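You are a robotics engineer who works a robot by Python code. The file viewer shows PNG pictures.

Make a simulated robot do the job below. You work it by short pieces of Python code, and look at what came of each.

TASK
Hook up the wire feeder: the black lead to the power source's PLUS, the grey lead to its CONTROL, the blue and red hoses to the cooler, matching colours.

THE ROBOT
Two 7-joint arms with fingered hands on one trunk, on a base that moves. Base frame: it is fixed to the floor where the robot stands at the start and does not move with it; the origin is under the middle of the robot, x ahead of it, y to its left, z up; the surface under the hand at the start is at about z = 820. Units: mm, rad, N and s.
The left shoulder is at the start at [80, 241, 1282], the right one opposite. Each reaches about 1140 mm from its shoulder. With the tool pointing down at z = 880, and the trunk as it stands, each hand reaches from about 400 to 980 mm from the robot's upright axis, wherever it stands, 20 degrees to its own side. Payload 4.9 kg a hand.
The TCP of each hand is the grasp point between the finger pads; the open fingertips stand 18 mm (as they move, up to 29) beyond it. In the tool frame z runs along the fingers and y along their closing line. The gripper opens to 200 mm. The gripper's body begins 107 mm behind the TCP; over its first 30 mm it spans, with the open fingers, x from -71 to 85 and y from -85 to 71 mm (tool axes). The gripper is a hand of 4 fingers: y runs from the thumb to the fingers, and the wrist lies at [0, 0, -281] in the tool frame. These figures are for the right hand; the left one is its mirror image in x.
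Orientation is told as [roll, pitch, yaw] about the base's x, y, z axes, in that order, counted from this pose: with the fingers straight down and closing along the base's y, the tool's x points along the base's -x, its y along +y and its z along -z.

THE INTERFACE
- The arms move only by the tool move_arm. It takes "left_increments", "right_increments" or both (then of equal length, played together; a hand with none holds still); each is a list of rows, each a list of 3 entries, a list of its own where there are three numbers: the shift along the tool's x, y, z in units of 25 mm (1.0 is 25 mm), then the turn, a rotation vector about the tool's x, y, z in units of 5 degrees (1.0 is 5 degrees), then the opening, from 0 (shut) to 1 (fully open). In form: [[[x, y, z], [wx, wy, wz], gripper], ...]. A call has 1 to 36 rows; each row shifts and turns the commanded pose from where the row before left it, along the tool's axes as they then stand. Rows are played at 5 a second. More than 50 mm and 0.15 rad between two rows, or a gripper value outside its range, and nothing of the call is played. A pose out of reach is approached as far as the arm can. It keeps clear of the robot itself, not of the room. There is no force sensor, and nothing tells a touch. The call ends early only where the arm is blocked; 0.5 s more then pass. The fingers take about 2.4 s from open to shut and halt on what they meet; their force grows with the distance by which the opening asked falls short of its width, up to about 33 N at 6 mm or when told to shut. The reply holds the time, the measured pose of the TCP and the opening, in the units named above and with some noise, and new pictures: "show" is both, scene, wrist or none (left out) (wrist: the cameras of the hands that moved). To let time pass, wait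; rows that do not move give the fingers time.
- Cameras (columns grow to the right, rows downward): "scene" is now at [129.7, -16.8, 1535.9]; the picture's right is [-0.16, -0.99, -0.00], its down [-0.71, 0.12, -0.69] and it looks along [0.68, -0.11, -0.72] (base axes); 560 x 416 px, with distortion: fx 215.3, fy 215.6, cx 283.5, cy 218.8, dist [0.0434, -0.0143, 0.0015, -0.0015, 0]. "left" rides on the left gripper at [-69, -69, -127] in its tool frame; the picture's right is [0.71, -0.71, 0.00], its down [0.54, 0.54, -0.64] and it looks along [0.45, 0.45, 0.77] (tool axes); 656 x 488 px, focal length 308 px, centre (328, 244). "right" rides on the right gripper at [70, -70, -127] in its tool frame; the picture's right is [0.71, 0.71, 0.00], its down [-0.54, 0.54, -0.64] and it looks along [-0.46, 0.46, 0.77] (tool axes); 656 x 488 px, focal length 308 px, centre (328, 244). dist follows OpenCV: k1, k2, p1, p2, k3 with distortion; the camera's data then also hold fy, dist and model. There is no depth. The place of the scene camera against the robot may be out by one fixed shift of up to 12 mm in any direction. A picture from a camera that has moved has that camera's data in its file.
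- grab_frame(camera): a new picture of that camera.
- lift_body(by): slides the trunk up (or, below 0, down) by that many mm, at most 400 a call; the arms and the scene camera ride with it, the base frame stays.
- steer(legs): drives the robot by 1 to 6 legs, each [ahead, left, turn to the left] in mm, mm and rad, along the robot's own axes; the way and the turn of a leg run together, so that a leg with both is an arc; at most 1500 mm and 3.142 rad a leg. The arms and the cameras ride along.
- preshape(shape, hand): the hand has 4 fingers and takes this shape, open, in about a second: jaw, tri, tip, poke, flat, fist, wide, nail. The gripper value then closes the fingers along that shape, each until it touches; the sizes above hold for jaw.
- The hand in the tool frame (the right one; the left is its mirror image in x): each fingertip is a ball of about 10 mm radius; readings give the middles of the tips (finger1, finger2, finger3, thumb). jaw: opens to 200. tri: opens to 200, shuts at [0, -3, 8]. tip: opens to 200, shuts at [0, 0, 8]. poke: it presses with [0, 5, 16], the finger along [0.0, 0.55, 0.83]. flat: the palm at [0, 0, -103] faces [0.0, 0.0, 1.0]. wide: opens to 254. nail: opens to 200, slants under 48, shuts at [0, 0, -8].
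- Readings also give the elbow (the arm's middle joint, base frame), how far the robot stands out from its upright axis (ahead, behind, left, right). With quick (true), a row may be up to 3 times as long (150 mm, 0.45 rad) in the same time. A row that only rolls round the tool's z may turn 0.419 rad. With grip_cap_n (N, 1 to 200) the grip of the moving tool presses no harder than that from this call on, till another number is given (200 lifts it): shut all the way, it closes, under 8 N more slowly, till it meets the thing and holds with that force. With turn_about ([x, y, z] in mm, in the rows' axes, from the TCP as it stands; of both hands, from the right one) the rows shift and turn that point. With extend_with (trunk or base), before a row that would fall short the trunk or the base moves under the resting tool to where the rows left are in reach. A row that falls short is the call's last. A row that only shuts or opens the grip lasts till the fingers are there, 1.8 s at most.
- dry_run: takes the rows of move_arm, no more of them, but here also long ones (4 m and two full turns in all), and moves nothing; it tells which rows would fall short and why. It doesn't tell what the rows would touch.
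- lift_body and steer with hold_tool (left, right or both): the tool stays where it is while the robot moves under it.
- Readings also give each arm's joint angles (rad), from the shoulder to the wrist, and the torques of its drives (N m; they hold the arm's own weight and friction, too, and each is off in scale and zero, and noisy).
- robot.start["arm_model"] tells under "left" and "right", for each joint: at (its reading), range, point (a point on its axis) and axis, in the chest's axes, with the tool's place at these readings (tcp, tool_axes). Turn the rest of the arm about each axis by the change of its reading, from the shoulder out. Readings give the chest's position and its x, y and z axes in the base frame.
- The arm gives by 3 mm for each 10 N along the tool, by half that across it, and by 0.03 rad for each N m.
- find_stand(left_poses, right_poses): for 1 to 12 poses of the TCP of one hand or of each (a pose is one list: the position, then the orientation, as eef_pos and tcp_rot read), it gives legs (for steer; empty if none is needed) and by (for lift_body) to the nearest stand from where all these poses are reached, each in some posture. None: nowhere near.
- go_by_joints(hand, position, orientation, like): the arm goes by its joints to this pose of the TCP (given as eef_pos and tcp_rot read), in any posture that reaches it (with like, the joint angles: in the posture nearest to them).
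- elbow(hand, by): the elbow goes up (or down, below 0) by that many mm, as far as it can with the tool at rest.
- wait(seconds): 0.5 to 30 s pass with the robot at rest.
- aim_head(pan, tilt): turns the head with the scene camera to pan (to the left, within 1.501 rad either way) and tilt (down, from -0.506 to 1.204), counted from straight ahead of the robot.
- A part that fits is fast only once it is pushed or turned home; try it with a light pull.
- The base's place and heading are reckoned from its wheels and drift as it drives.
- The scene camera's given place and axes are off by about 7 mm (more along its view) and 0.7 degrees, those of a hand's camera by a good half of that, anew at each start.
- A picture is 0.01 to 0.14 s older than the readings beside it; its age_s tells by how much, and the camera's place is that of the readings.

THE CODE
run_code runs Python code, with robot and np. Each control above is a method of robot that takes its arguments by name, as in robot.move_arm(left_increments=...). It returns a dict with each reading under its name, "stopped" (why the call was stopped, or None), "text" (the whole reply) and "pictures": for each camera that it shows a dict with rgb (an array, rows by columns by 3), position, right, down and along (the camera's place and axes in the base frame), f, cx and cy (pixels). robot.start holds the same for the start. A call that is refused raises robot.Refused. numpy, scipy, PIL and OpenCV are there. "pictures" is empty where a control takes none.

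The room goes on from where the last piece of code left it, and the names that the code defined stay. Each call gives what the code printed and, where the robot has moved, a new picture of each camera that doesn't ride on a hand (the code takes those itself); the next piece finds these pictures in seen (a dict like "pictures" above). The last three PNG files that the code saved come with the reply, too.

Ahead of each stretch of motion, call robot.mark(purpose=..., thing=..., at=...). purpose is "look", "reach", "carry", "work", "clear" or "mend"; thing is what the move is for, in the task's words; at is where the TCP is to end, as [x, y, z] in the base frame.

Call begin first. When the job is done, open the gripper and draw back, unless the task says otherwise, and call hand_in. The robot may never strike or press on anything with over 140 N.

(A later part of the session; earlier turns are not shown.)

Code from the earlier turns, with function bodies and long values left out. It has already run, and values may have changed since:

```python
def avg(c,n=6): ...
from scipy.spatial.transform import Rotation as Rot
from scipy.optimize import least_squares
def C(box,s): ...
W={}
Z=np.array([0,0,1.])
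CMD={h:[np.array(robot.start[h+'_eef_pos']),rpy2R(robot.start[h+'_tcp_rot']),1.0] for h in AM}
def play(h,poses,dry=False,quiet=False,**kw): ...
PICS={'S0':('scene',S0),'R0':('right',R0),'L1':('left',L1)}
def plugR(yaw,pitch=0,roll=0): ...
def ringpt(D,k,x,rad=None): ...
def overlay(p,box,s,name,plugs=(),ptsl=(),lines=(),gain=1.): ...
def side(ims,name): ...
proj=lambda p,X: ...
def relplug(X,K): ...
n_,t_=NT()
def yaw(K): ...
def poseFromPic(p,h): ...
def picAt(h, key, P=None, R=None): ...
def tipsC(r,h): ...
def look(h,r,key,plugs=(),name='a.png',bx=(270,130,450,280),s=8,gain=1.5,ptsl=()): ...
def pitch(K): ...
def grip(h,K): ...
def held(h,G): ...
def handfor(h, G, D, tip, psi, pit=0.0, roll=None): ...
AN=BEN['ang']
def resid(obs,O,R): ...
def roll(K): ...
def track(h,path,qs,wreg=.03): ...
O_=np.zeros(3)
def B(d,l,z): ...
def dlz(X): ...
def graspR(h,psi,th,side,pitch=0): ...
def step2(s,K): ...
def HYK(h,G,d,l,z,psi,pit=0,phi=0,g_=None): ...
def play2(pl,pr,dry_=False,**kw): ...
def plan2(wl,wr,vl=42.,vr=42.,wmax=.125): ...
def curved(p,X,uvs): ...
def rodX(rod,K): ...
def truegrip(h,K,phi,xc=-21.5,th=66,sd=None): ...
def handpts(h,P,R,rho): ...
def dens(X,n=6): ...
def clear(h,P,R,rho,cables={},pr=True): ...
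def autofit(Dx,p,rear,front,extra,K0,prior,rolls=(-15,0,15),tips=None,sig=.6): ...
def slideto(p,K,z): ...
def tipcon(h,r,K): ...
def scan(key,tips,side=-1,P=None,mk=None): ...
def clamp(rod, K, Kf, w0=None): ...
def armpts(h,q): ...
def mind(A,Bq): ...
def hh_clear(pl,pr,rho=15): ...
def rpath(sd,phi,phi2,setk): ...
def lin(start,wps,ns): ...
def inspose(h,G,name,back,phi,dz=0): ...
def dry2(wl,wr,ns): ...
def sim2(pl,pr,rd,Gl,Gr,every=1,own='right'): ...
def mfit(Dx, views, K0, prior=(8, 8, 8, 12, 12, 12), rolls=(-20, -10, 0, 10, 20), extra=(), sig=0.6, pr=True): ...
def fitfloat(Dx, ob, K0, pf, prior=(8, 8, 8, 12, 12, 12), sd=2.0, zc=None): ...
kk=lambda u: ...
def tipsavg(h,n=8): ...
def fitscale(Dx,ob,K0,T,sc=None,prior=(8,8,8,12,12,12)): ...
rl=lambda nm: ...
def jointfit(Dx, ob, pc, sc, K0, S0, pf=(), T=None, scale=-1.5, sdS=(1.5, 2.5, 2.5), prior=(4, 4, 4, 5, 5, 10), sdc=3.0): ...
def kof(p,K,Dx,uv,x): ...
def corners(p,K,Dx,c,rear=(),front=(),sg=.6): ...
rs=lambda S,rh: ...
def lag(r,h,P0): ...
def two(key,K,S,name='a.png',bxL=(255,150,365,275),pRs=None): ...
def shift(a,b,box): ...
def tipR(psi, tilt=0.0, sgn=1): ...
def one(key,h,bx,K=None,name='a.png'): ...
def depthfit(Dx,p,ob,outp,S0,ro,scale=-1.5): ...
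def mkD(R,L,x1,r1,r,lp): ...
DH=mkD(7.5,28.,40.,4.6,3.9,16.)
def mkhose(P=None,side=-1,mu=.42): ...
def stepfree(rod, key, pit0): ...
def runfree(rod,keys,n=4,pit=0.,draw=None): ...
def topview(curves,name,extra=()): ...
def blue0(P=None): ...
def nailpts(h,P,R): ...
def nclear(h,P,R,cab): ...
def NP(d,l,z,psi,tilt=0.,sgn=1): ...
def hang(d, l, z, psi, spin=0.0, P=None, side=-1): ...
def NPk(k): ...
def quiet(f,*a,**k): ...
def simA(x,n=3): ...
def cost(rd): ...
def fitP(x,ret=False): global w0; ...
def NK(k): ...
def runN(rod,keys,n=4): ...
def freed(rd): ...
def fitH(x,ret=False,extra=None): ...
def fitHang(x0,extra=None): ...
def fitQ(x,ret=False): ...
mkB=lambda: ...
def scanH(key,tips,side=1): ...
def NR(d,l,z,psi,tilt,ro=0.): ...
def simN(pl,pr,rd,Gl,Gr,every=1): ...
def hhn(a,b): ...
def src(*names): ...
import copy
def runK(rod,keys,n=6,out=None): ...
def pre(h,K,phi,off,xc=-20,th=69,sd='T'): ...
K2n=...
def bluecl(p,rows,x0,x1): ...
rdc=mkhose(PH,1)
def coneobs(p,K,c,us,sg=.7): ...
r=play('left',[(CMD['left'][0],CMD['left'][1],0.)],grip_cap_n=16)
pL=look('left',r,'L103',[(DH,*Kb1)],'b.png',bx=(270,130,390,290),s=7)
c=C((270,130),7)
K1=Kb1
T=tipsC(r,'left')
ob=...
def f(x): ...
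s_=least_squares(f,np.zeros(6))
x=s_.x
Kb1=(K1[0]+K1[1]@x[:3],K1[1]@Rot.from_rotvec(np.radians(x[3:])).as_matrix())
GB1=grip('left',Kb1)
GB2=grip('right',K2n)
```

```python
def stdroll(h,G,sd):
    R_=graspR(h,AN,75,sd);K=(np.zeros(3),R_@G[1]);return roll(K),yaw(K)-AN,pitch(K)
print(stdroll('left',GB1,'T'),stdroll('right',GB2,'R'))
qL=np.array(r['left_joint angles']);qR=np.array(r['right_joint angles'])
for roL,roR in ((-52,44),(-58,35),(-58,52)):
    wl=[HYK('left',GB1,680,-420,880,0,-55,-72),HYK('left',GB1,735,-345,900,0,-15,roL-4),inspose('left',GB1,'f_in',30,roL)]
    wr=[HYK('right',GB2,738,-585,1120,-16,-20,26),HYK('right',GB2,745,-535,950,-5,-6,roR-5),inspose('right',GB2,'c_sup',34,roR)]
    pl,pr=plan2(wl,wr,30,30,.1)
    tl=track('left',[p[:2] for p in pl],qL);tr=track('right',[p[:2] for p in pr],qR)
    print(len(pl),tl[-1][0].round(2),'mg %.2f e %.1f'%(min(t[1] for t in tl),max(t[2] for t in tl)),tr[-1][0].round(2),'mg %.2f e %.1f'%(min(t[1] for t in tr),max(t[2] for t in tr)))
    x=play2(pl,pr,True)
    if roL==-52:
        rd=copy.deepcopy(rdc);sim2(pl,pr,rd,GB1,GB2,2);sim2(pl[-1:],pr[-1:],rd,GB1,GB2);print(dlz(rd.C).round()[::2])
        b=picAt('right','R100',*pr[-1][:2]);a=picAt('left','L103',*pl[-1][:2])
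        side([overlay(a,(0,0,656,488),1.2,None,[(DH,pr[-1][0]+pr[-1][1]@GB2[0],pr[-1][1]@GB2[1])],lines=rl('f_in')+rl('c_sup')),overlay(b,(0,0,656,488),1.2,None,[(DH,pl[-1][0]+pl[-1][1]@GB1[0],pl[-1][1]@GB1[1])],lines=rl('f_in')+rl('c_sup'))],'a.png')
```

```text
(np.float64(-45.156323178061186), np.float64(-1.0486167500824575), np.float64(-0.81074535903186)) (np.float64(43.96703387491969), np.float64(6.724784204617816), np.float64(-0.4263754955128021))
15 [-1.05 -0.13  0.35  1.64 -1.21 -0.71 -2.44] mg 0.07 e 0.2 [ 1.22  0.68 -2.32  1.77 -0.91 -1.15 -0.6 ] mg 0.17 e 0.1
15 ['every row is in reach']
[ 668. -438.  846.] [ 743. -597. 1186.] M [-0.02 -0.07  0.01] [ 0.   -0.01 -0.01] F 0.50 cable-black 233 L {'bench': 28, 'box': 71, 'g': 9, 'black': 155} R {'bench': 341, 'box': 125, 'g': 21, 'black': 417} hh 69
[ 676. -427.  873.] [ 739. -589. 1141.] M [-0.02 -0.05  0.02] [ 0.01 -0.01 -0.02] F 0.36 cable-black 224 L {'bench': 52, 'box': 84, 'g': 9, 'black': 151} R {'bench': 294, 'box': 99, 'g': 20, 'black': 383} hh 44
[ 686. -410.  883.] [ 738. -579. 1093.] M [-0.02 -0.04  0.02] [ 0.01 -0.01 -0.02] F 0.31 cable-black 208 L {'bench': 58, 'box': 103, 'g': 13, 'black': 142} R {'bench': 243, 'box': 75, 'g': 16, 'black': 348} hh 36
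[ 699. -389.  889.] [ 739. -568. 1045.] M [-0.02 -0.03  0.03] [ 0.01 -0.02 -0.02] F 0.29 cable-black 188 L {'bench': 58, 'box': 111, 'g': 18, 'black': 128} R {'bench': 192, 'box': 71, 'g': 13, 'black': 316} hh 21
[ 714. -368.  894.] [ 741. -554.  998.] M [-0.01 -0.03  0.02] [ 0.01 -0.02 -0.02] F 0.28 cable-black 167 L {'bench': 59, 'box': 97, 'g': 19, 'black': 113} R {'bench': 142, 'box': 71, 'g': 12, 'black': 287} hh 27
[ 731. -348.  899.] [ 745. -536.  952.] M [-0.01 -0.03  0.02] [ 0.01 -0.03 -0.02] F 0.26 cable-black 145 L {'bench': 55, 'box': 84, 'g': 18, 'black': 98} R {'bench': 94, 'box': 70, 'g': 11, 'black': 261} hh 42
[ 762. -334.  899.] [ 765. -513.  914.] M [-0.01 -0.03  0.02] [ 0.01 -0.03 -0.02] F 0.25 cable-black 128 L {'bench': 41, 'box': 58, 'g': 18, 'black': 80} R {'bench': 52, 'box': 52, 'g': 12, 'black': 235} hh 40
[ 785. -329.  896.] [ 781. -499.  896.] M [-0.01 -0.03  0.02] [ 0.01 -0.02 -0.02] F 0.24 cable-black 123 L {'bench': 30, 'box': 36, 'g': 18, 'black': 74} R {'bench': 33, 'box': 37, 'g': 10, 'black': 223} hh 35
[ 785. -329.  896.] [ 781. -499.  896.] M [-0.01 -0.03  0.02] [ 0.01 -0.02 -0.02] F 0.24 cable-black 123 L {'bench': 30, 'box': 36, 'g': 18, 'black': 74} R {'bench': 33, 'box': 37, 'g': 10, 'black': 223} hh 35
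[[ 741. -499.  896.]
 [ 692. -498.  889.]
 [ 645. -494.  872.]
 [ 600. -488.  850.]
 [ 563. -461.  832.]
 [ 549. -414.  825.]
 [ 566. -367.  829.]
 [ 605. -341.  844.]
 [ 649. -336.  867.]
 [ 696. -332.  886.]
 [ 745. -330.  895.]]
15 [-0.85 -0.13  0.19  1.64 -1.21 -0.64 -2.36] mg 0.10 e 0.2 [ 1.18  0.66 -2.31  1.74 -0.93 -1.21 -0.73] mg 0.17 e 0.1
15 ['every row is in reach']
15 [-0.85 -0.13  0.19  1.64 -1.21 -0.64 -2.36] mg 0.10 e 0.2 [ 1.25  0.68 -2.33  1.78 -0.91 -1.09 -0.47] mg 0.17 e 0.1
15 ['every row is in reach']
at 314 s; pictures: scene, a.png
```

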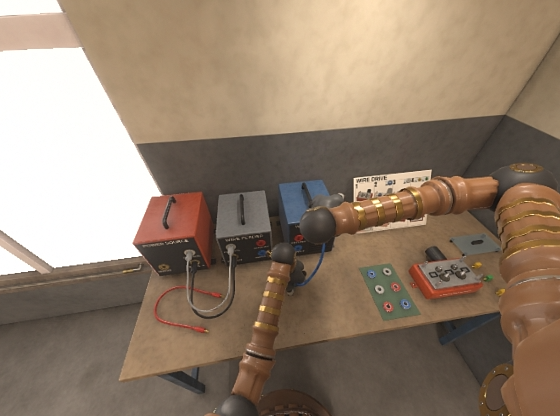

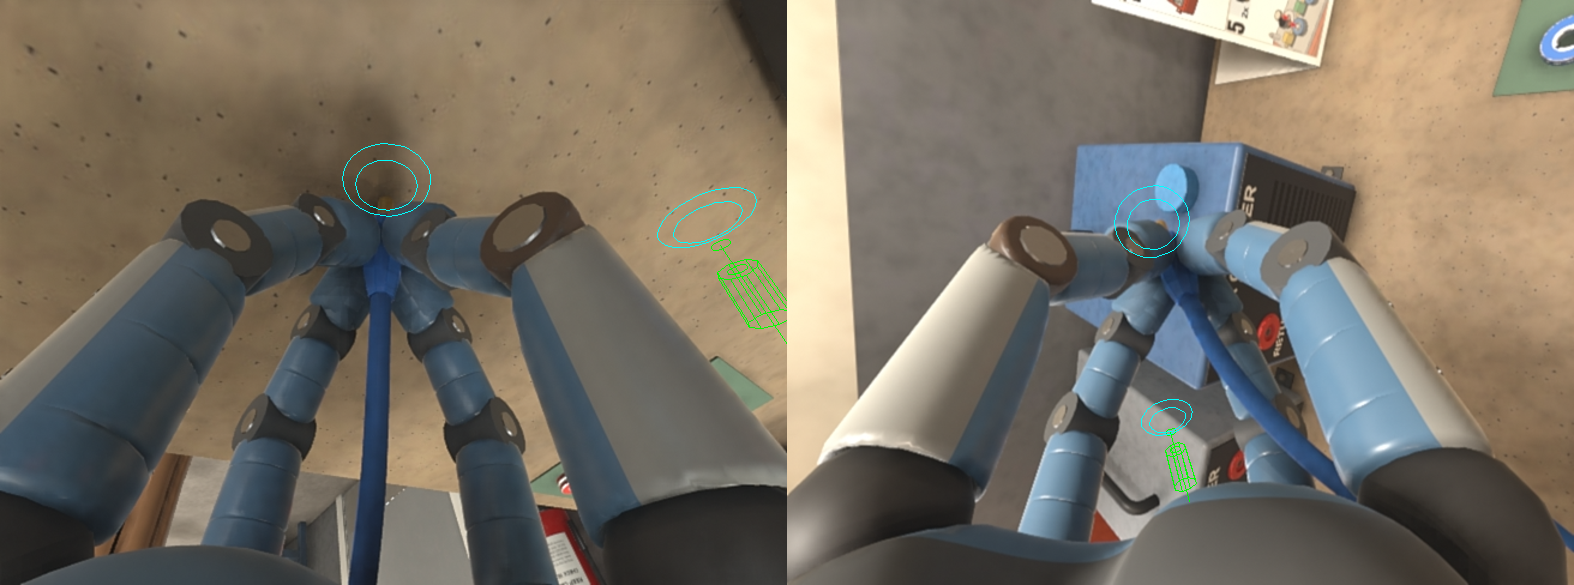

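```python
roL,roR=-52,44
wl=[HYK('left',GB1,682,-405,882,0,-55,-72),HYK('left',GB1,735,-335,902,0,-15,roL-4),inspose('left',GB1,'f_in',30,roL)]
wr=[HYK('right',GB2,738,-597,1120,-14,-20,26),HYK('right',GB2,742,-552,955,-3,-6,roR-5),inspose('right',GB2,'c_sup',32,roR)]
pl,pr=plan2(wl,wr,27,27,.09);print(len(pl),[round(hh_clear(a,b)) for a,b in zip(pl,pr)])
x=play2(pl,pr,True)
if 'every row is in reach' in x['text'] and min(hh_clear(a,b) for a,b in zip(pl,pr))>28:
    robot.mark(purpose='carry',thing='blue hose',at=[float(v) for v in pl[-1][0]])
    r=play2(pl,pr)
```

```text
17 [74, 65, 63, 70, 70, 65, 63, 64, 66, 71, 71, 70, 68, 61, 50, 40, 36]
17 ['every row is in reach']
left t 317.8 stopped None pos [ 809.  -145.6  898.3] err [-0.69  1.04 -0.44] rot err deg [ 0.39 -0.03  0.08] w 11.6
  q [-1.452, -0.166, 0.675, 1.642, -1.178, -0.782, -2.407] elbow [192.0, 2.9, 1033.8] chest z 1480.1
  tips [[-14.2, 0.0, 8.0], [0.2, 12.7, 7.7], [14.9, -0.2, 7.6], [0.4, -14.9, 9.1]]
right t 317.8 stopped None pos [ 846.4 -310.6  899.5] err [-0.11  1.69  1.21] rot err deg [-0.1   0.13  0.  ] w 12.0
  q [0.728, 1.037, -2.456, 1.775, -0.583, -1.532, -0.195] elbow [623.1, -665.3, 1227.3] chest z 1480.1
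  tips [[15.0, 0.1, 8.5], [0.1, 14.1, 6.8], [-12.1, 1.1, 7.7], [0.3, -14.2, 7.5]]
at 318 s; pictures: scene
```

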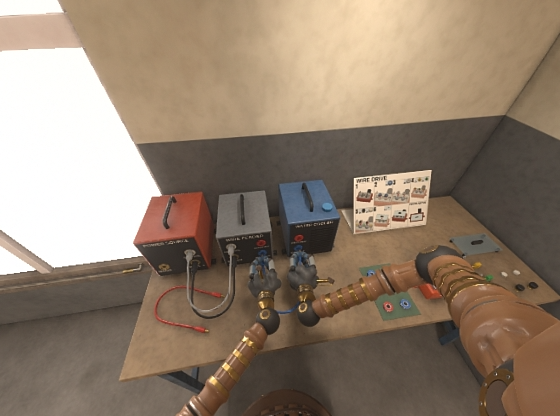

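```python
def both(k):
    PICS['L'+k]=('left',avg('left',4));PICS['R'+k]=('right',avg('right',4))
    for h,kk in (('left','L'+k),('right','R'+k)): print(h,((poseFromPic(PICS[kk][1],h)[0]-CMD[h][0])@np.c_[n_,t_,Z]).round(1))
    return picAt('left','L'+k),picAt('right','R'+k)
a,b=both('104');KL=held('left',GB1);KR=held('right',GB2)
side([overlay(a,(0,0,656,488),1.3,None,gain=1.2),overlay(b,(0,0,656,488),1.3,None,gain=1.2)],'a.png')
```

```text
left [1.6 1.1 1.1]
right [-0.8  0.5  1.5]
at 321 s; pictures: a.png
```

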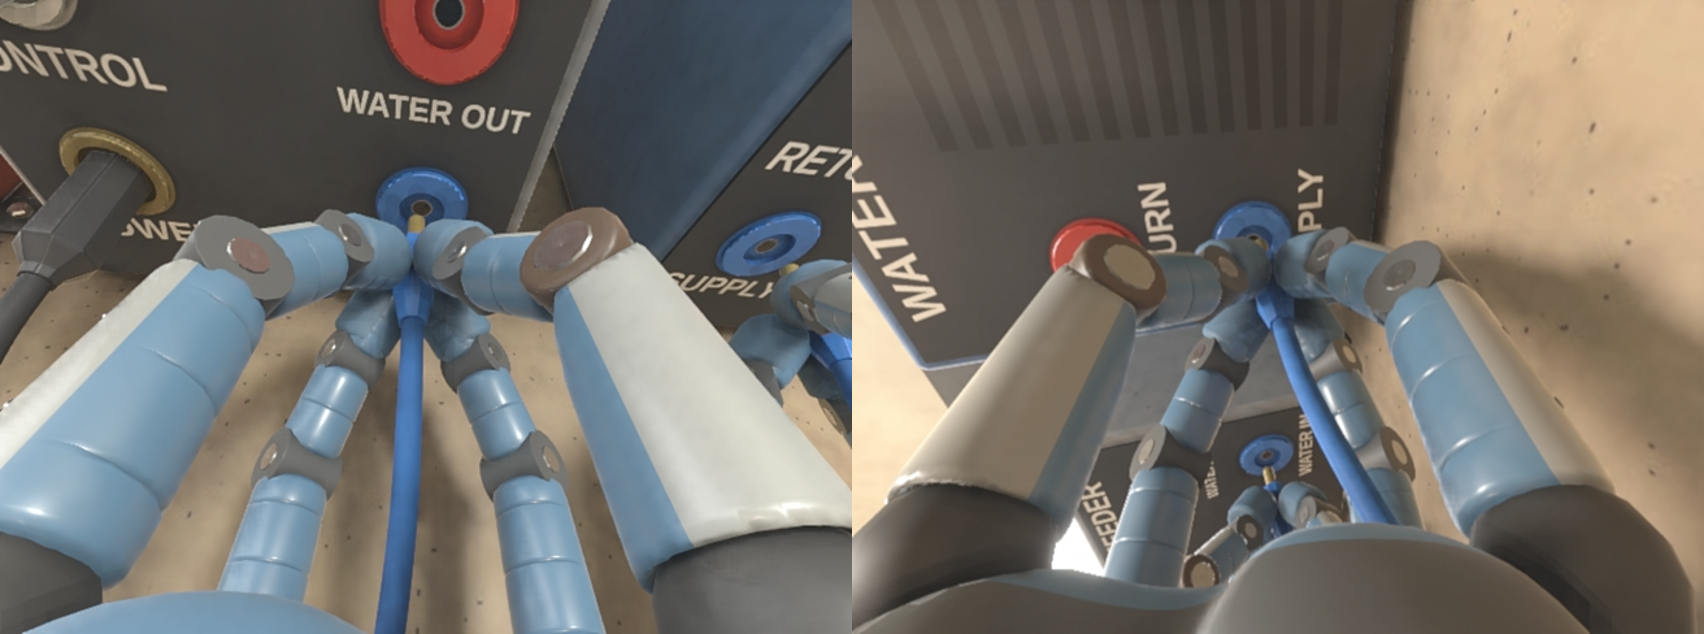

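```python
bxA=(280,120,370,270);bxB=(290,325,350,425)
side([overlay(a,bxA,8,None,gain=1.5),overlay(b,bxB,12,None,gain=1.5)],'a.png')
side([overlay(a,bxA,8,None,[(DH,*KL)],lines=rs(W['f_in'],4.3),gain=1.5),overlay(b,bxB,12,None,[(DH,*KL)],lines=rs(W['f_in'],4.3),gain=1.5)],'b.png')
```

```text
at 321 s; pictures: a.png, b.png
```

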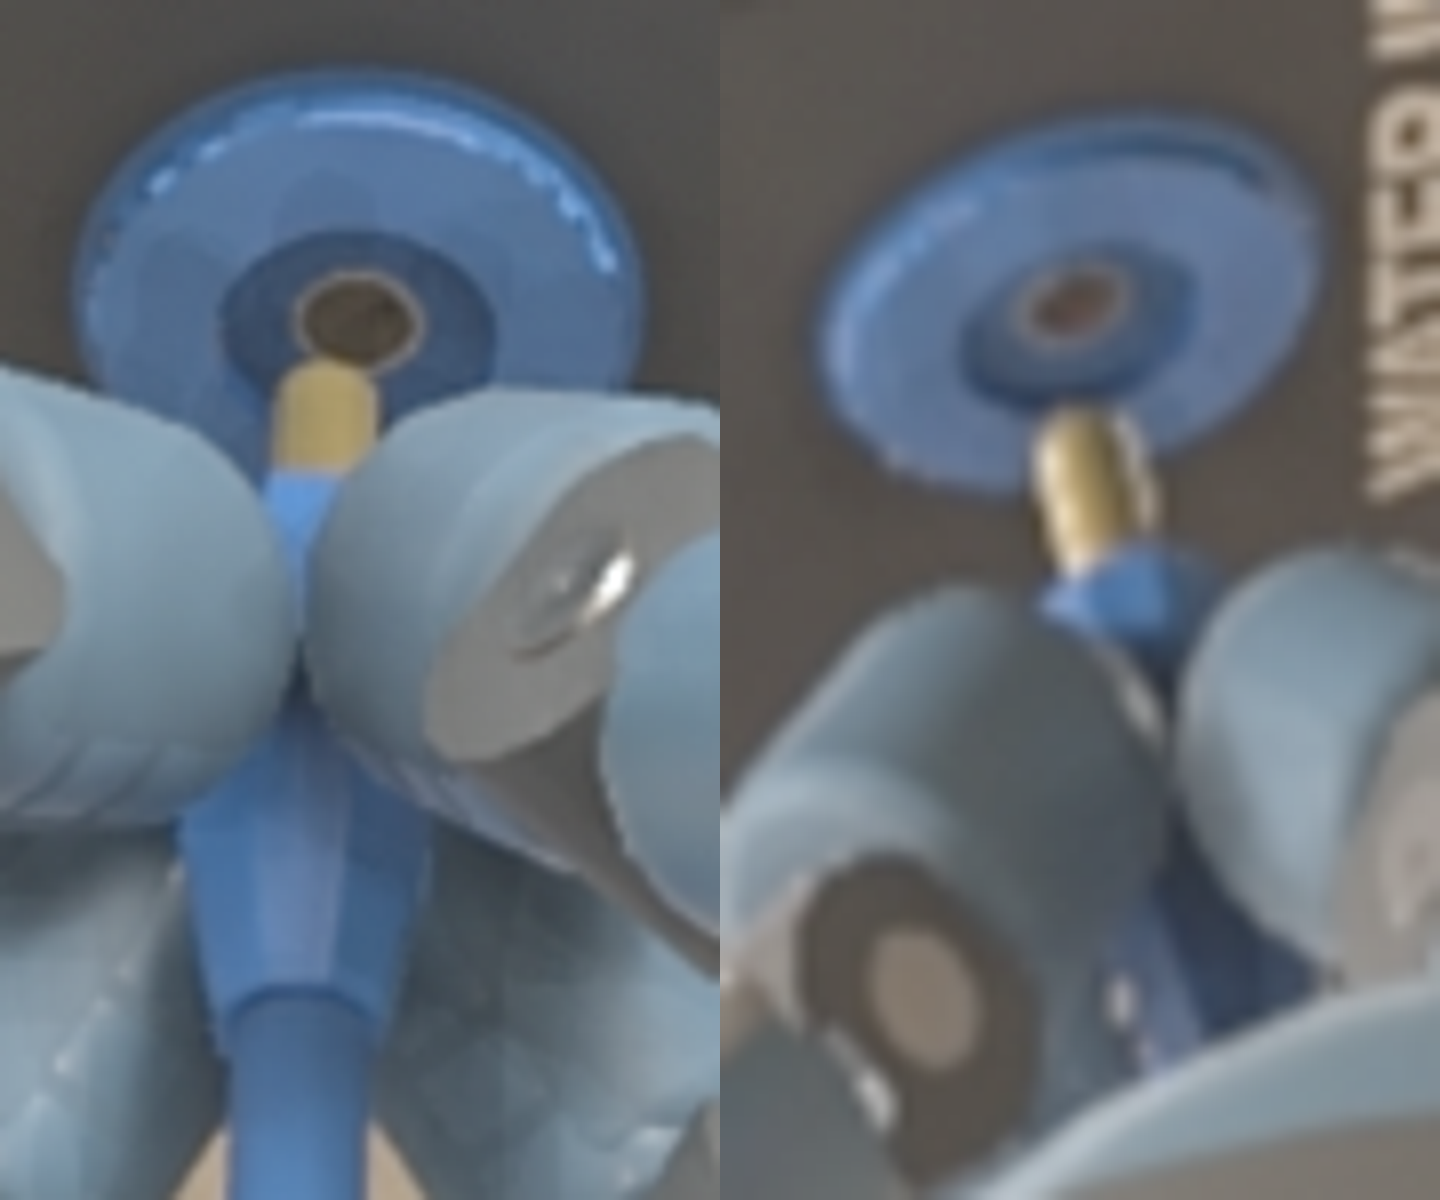

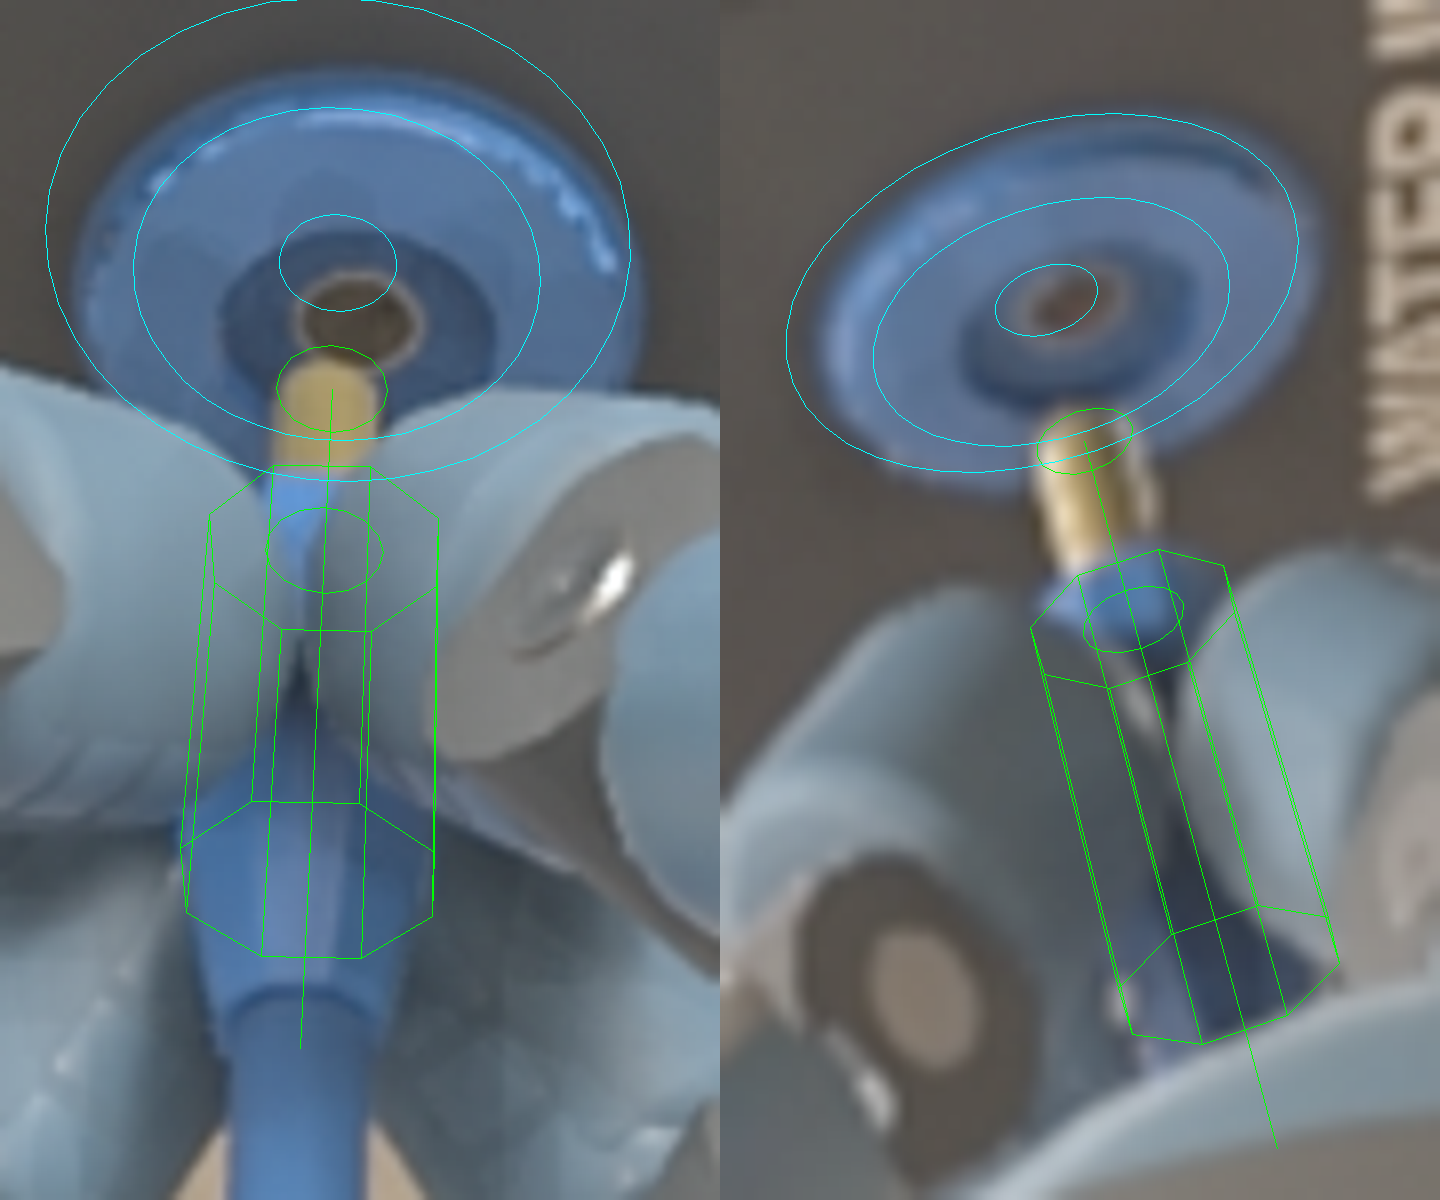

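```python
cA=C(bxA,8);cB0=C(bxB,12);cB=lambda x,y:cB0(x-720,y);AX=(np.array([16.,0,0]),np.array([-80.,0,0]))
c=cA
ob=corners(a,KL,DH,cA,rear=[(252,818),(345,818),(178,840),(430,850)],front=[(270,473)],sg=.8)+coneobs(a,KL,cA,[(265,987),(328,987)],.5)
ktop=lambda p,K:int(np.argmin([proj(p,K[0]+K[1]@(ringpt(DH,k,0)+ringpt(DH,k+1,0))/2)[1] for k in range(8)]))
k=ktop(a,KL);ob+=[(a,(ringpt(DH,k,0),ringpt(DH,k+1,0)),cA(320,472),.3),(a,AX,cA(326,420),.25),(a,AX,cA(300,1060),.5)]
ob+=corners(b,KL,DH,cB,rear=[(1176,935)],front=[(1082,574),(1155,546)],sg=.7)+[(b,AX,cB(1094,475),.25),(b,AX,cB(1108,530),.3)]
pc=[(a,16,3.2,[cA(328,358)],.5),(b,16,3.2,[cB(1078,405)],.5)]
sc=[(a,None,-.25,[cA(*u) for u in [(297,318),(357,270),(422,322),(392,360),(315,284),(402,285)]],.3),
    (a,21.4,-.1,[cA(*u) for u in [(72,290),(358,65),(647,300),(160,137),(560,140)]],.6),
    (a,9.8,-2.7,[cA(*u) for u in [(220,325),(355,230),(497,330)]],.5),
    (b,None,-.25,[cB(*u) for u in [(1018,315),(1128,290),(1080,262),(1065,346)]],.35),
    (b,21.4,-.1,[cB(*u) for u in [(815,340),(1130,105),(1325,240),(920,190)]],.6),
    (b,9.8,-2.7,[cB(*u) for u in [(960,350),(1195,290),(1100,242),(1040,412)]],.5)]
KL1,SL,g_=jointfit(DH,ob,pc,sc,KL,W['f_in'],pf=[b],T=tipsC(r,'left'),sdS=(2.5,2.5,3))
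side([overlay(a,bxA,8,None,[(DH,*KL1)],lines=rs(SL,4.4),gain=1.5),overlay(g_(b),bxB,12,None,[(DH,*KL1)],lines=rs(SL,4.4),gain=1.5)],'b.png')
```

```text
x [ 0.5  0.8 -0.4 -0.3 -0.1  0.1 -2.7 -2.  -2.8 -1.8  4.6  0.8  2.2 -1.2]
[np.float64(3.0), np.float64(0.9), np.float64(1.5), np.float64(1.1), np.float64(2.4), np.float64(1.4), np.float64(1.0), np.float64(1.2), np.float64(0.6), np.float64(2.0)]
tip-socket d,l,z [-10.8   2.2   1.9] +- [0.3 0.2 0.2] head 0.1 pitch -0.1 roll -52.3 socket [ 812.5 -331.   893.6]
at 321 s; pictures: b.png
```

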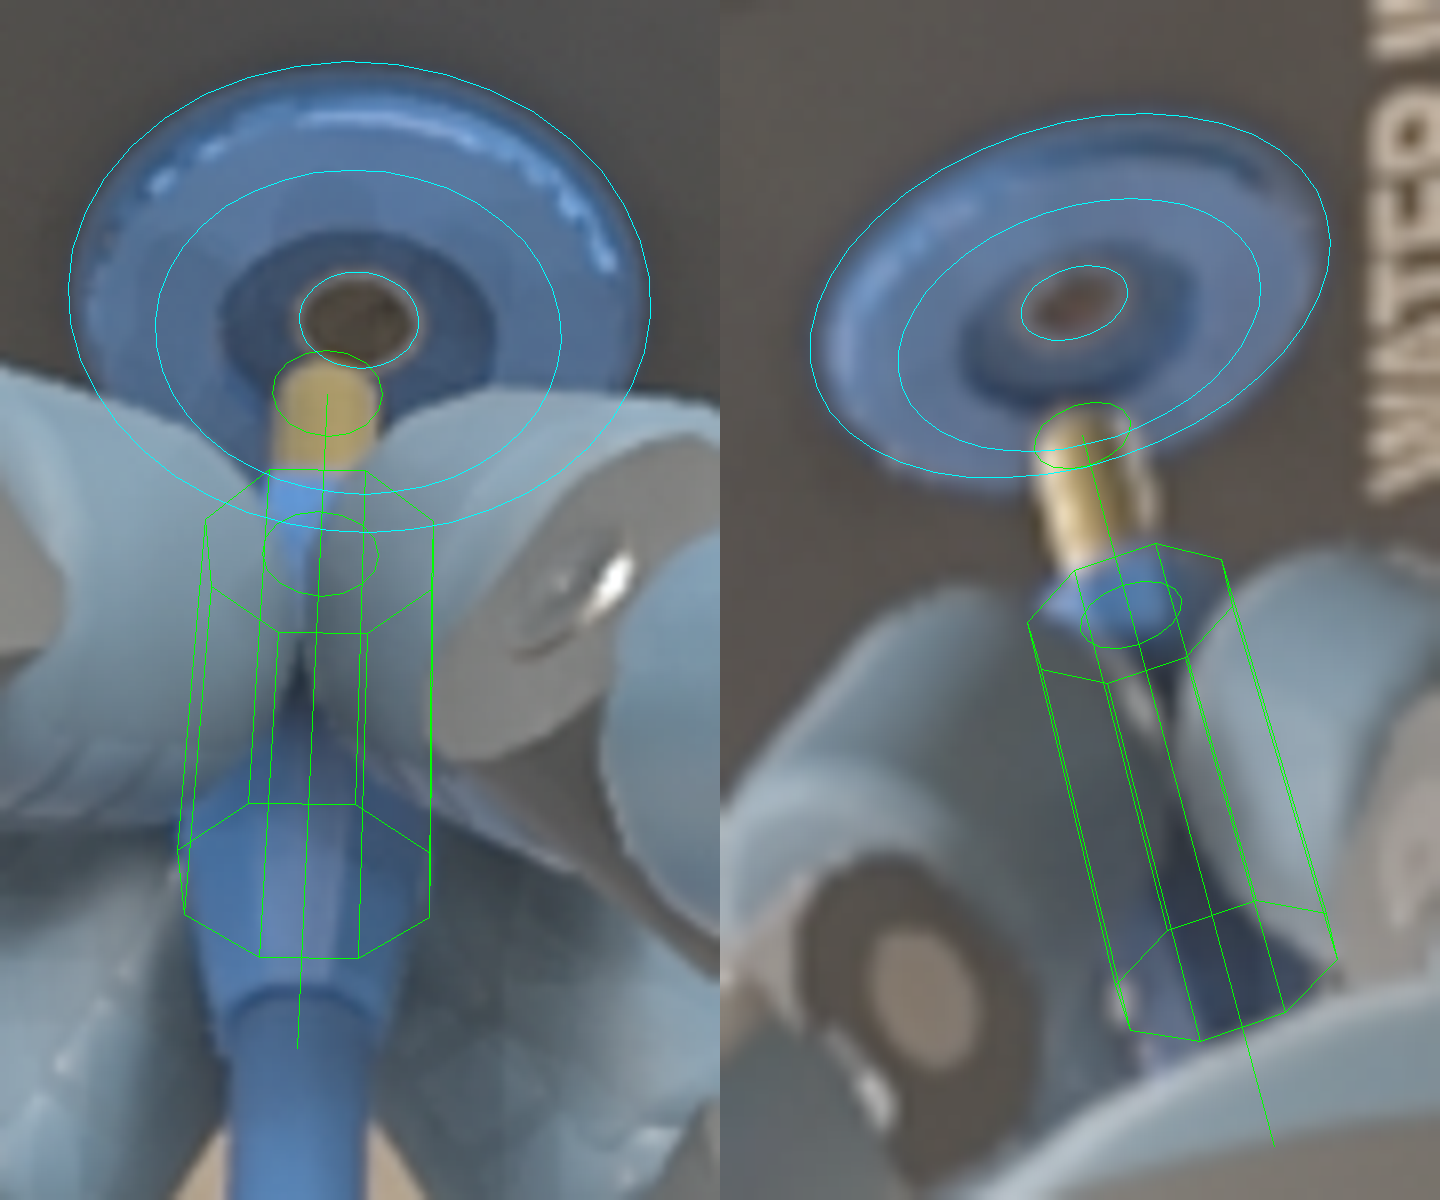

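```python
GB1=grip('left',KL1)
bxC=(275,145,365,275);bxD=(540,155,656,305)
side([overlay(b,bxC,9,None,gain=1.6),overlay(a,bxD,8,None,gain=1.4)],'a.png')
side([overlay(b,bxC,9,None,[(DH,*KR)],lines=rs(W['c_sup'],4.4),gain=1.6),overlay(a,bxD,8,None,[(DH,*KR)],lines=rs(W['c_sup'],4.4),gain=1.4)],'b.png')
```

```text
at 321 s; pictures: a.png, b.png
```

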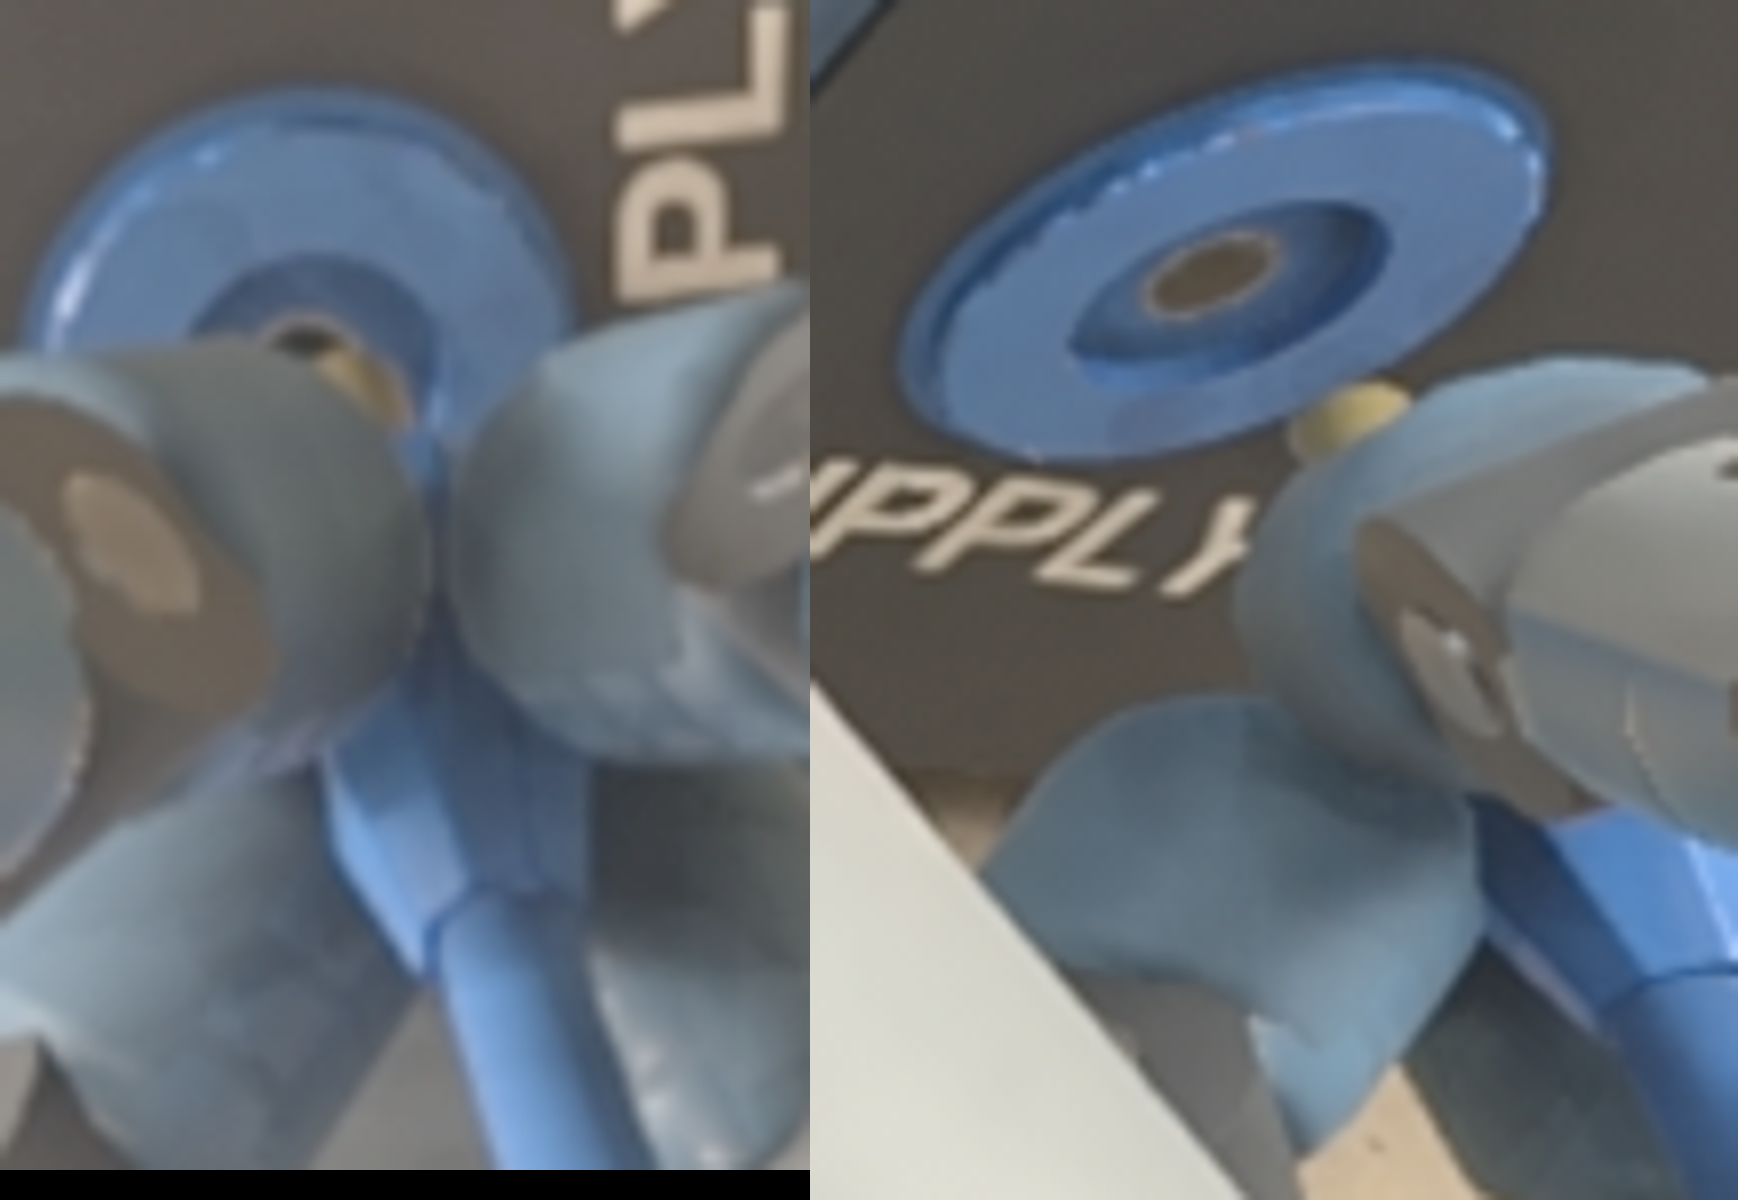

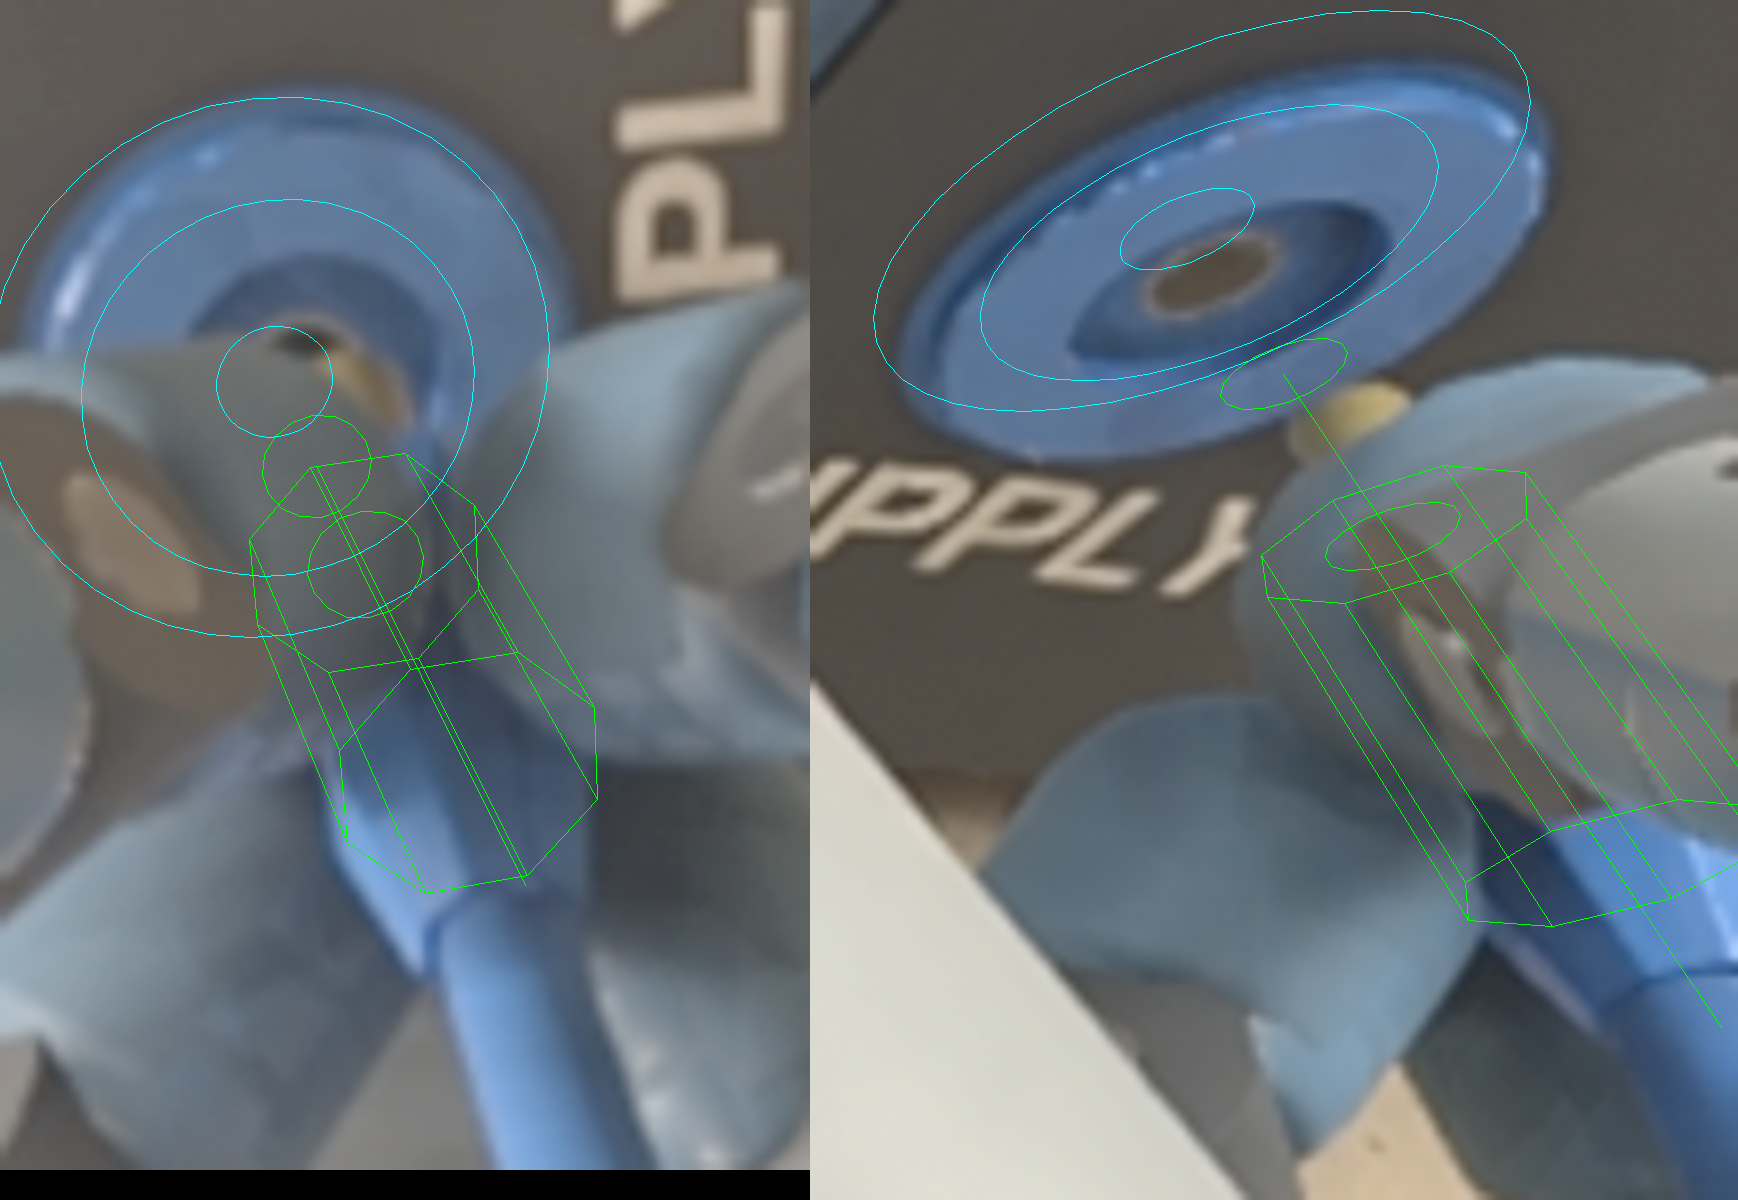

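```python
cC=C(bxC,9);cD0=C(bxD,8);cD=lambda x,y:cD0(x-810,y)
sc=[(b,None,-.25,[cC(*u) for u in [(305,315),(270,335),(350,335)]],.4),
    (b,21.4,-.1,[cC(*u) for u in [(22,330),(310,85),(575,310),(130,150),(480,152)]],.6),
    (b,9.8,-2.7,[cC(*u) for u in [(190,330),(310,252),(437,340)]],.5),
    (a,None,-.25,[cD(*u) for u in [(1143,295),(1278,250),(1230,230),(1185,320),(1255,292),(1170,258)]],.3),
    (a,21.4,-.1,[cD(*u) for u in [(898,370),(1420,60),(1550,160),(1130,148)]],.6),
    (a,9.8,-2.7,[cD(*u) for u in [(1068,350),(1392,240),(1340,200),(1140,392),(1300,340)]],.5)]
pc=[(b,16,3.2,[cC(350,348),cC(378,362)],.5),(a,16,3.2,[cD(1360,382),cD(1320,402),cD(1390,384)],.5),(a,15,3.9,[cD(1290,430),cD(1410,400)],.6),
    (b,-40,4.8,[cC(*u) for u in [(428,935),(470,890),(535,886),(424,978)]],.7),(a,-40,4.8,[cD(*u) for u in [(1603,1030),(1645,980),(1730,968)]],.7)]
ob=[(b,AX,cC(520,1000),.7),(b,AX,cC(457,775),.6),(a,AX,cD(1350,418),.4)]
K0=(KR[0]+B(0,-4,0)-O_,plugR(AN-8,0,44))
KR1,SR,g2=jointfit(DH,ob,pc,sc,K0,W['c_sup'],pf=[a],T=tipsC(r,'right'),sdS=(2.5,2.5,3))
side([overlay(b,bxC,9,None,[(DH,*KR1)],lines=rs(SR,4.4),gain=1.6,ptsl=[KR1[0]+KR1[1]@ringpt(DH,k,-40,4.6) for k in range(8)]),overlay(g2(a),bxD,8,None,[(DH,*KR1)],lines=rs(SR,4.4),gain=1.4,ptsl=[KR1[0]+KR1[1]@ringpt(DH,k,-40,4.6) for k in range(8)])],'b.png');tipcon('right',r,KR1)
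```

```text
x [-1.2 -0.4 -1.1  0.2  1.  -4.  -3.3 -1.5 -1.7 -1.2  4.6  0.   0.3 -0.1]
[np.float64(0.4), np.float64(0.5), np.float64(0.9), np.float64(1.1), np.float64(1.0), np.float64(1.5), np.float64(1.2), np.float64(1.9), np.float64(1.8), np.float64(2.3), np.float64(2.9), np.float64(2.8), np.float64(1.1)]
tip-socket d,l,z [-14.1  -4.7  -0.4] +- [0.2 0.2 0.2] head -10.2 pitch -3.5 roll 44.1 socket [ 811.9 -500.8  894.7]
  tips x [-19.  -21.8 -17.5 -16.1] radial [14.6 14.3 12.6 13.5]
at 321 s; pictures: b.png
```

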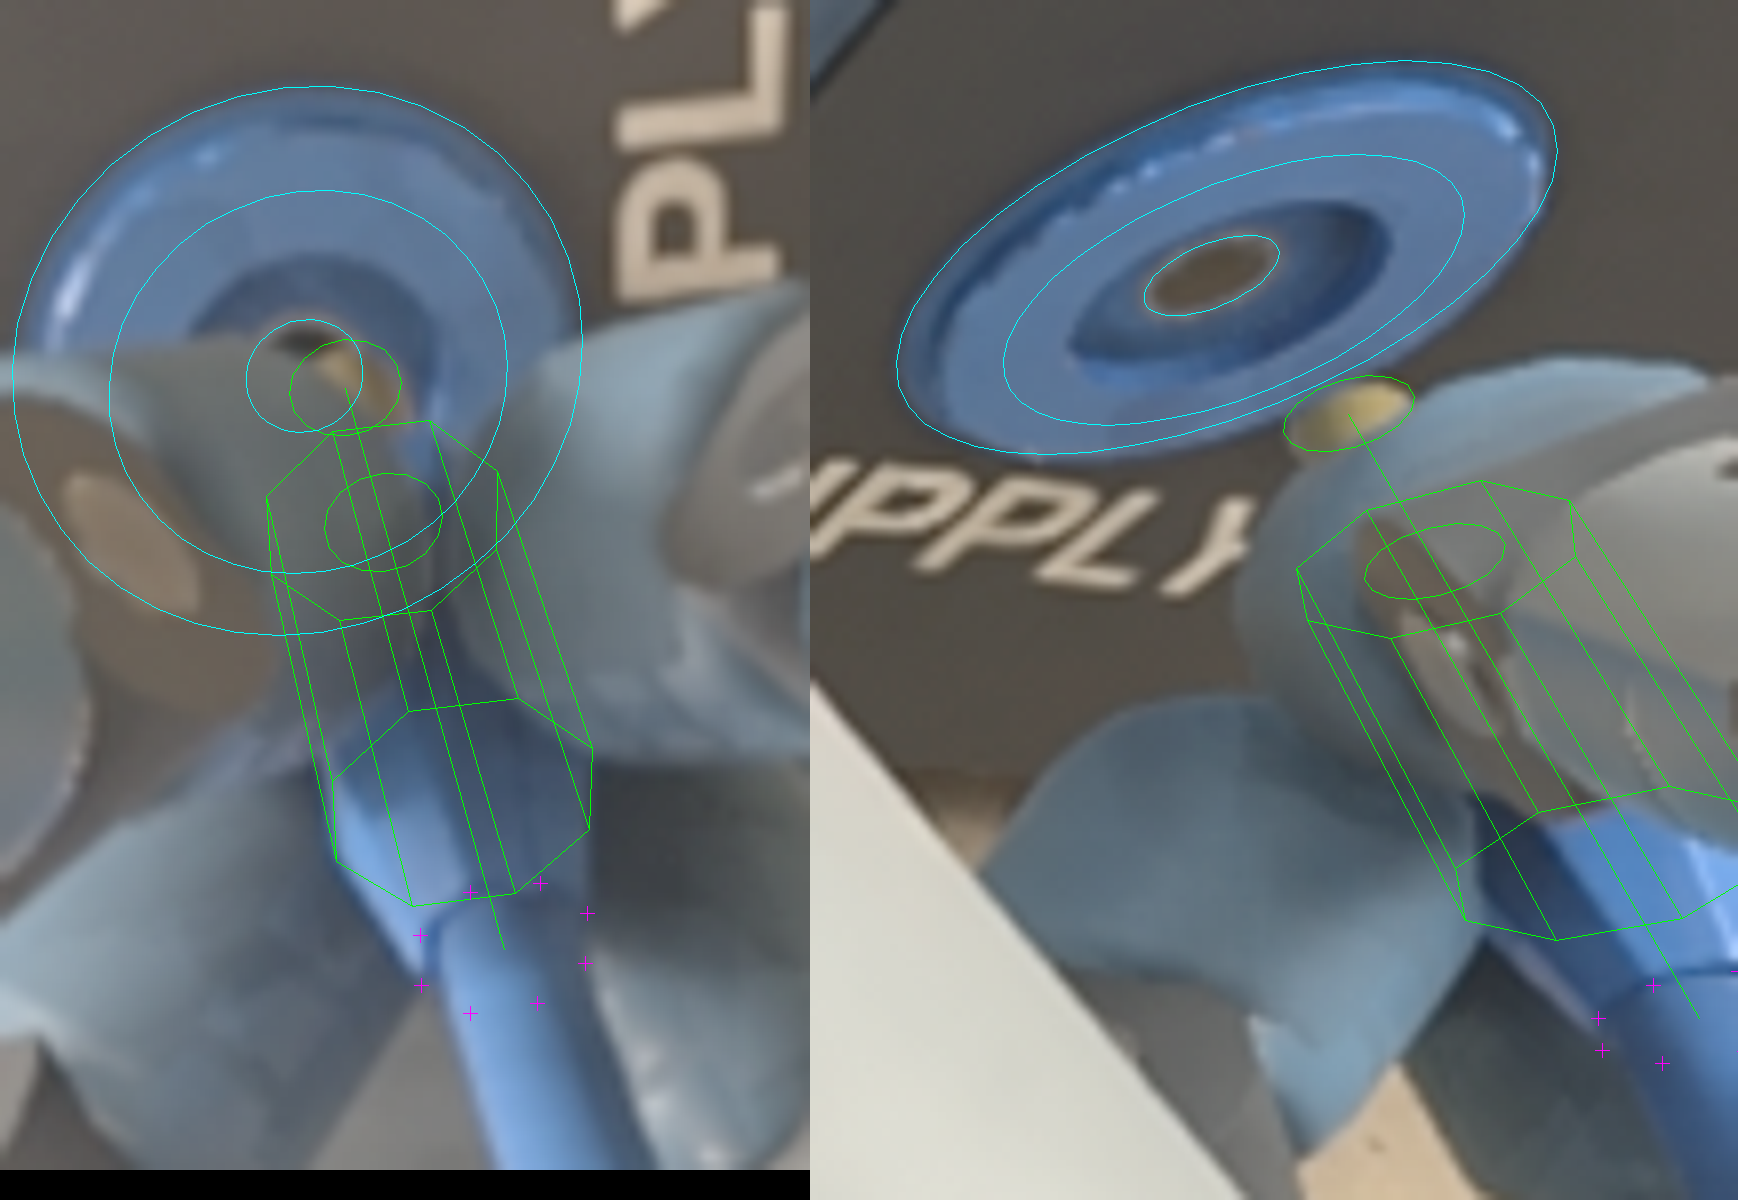

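```python
GB2=grip('right',KR1)
Pl_,Rl_=handfor('left',GB1,DH,SL-n_*4.,AN,0);Pr_,Rr_=handfor('right',GB2,DH,SR-n_*5.,AN,0)
print(dlz(Pl_)-dlz(CMD['left'][0]),dlz(Pr_)-dlz(CMD['right'][0]));clear('right',Pr_,Rr_,12);print(hh_clear((Pl_,Rl_),(Pr_,Rr_)))
pl,pr=plan2([(Pl_,Rl_,0.)],[(Pr_,Rr_,0.)],6,6,.06);print(len(pl))
x=play2(pl,pr,True)
if 'every row is in reach' in x['text']: r=play2(pl,pr)
```

```text
[ 6.79 -2.1  -1.94] [ 8.23 -2.74 -2.23]
{'bench': 29.7, 'box': 30.2, 'black': 246.7}
58.24263585172329
5
5 ['every row is in reach']
left t 325.2 stopped None pos [ 816.6 -146.3  895.7] err [-0.18  0.85 -1.1 ] rot err deg [0.37 0.04 0.27] w 11.2
  q [-1.447, -0.145, 0.689, 1.621, -1.19, -0.763, -2.409] elbow [193.3, -2.2, 1030.5] chest z 1480.1
  tips [[-14.0, 0.9, 8.5], [-0.6, 14.0, 8.1], [14.9, 0.4, 7.4], [0.4, -14.9, 9.1]]
right t 325.2 stopped None pos [ 857.1 -312.2  896.3] err [1.96 0.89 0.24] rot err deg [-0.12  0.15 -0.06] w 12.1
  q [0.827, 1.047, -2.503, 1.737, -0.799, -1.339, -0.166] elbow [606.3, -700.0, 1226.1] chest z 1480.1
  tips [[15.0, 0.1, 8.5], [0.1, 14.4, 6.5], [-13.1, 0.2, 8.1], [0.3, -14.2, 7.5]]
at 325 s; pictures: scene
```

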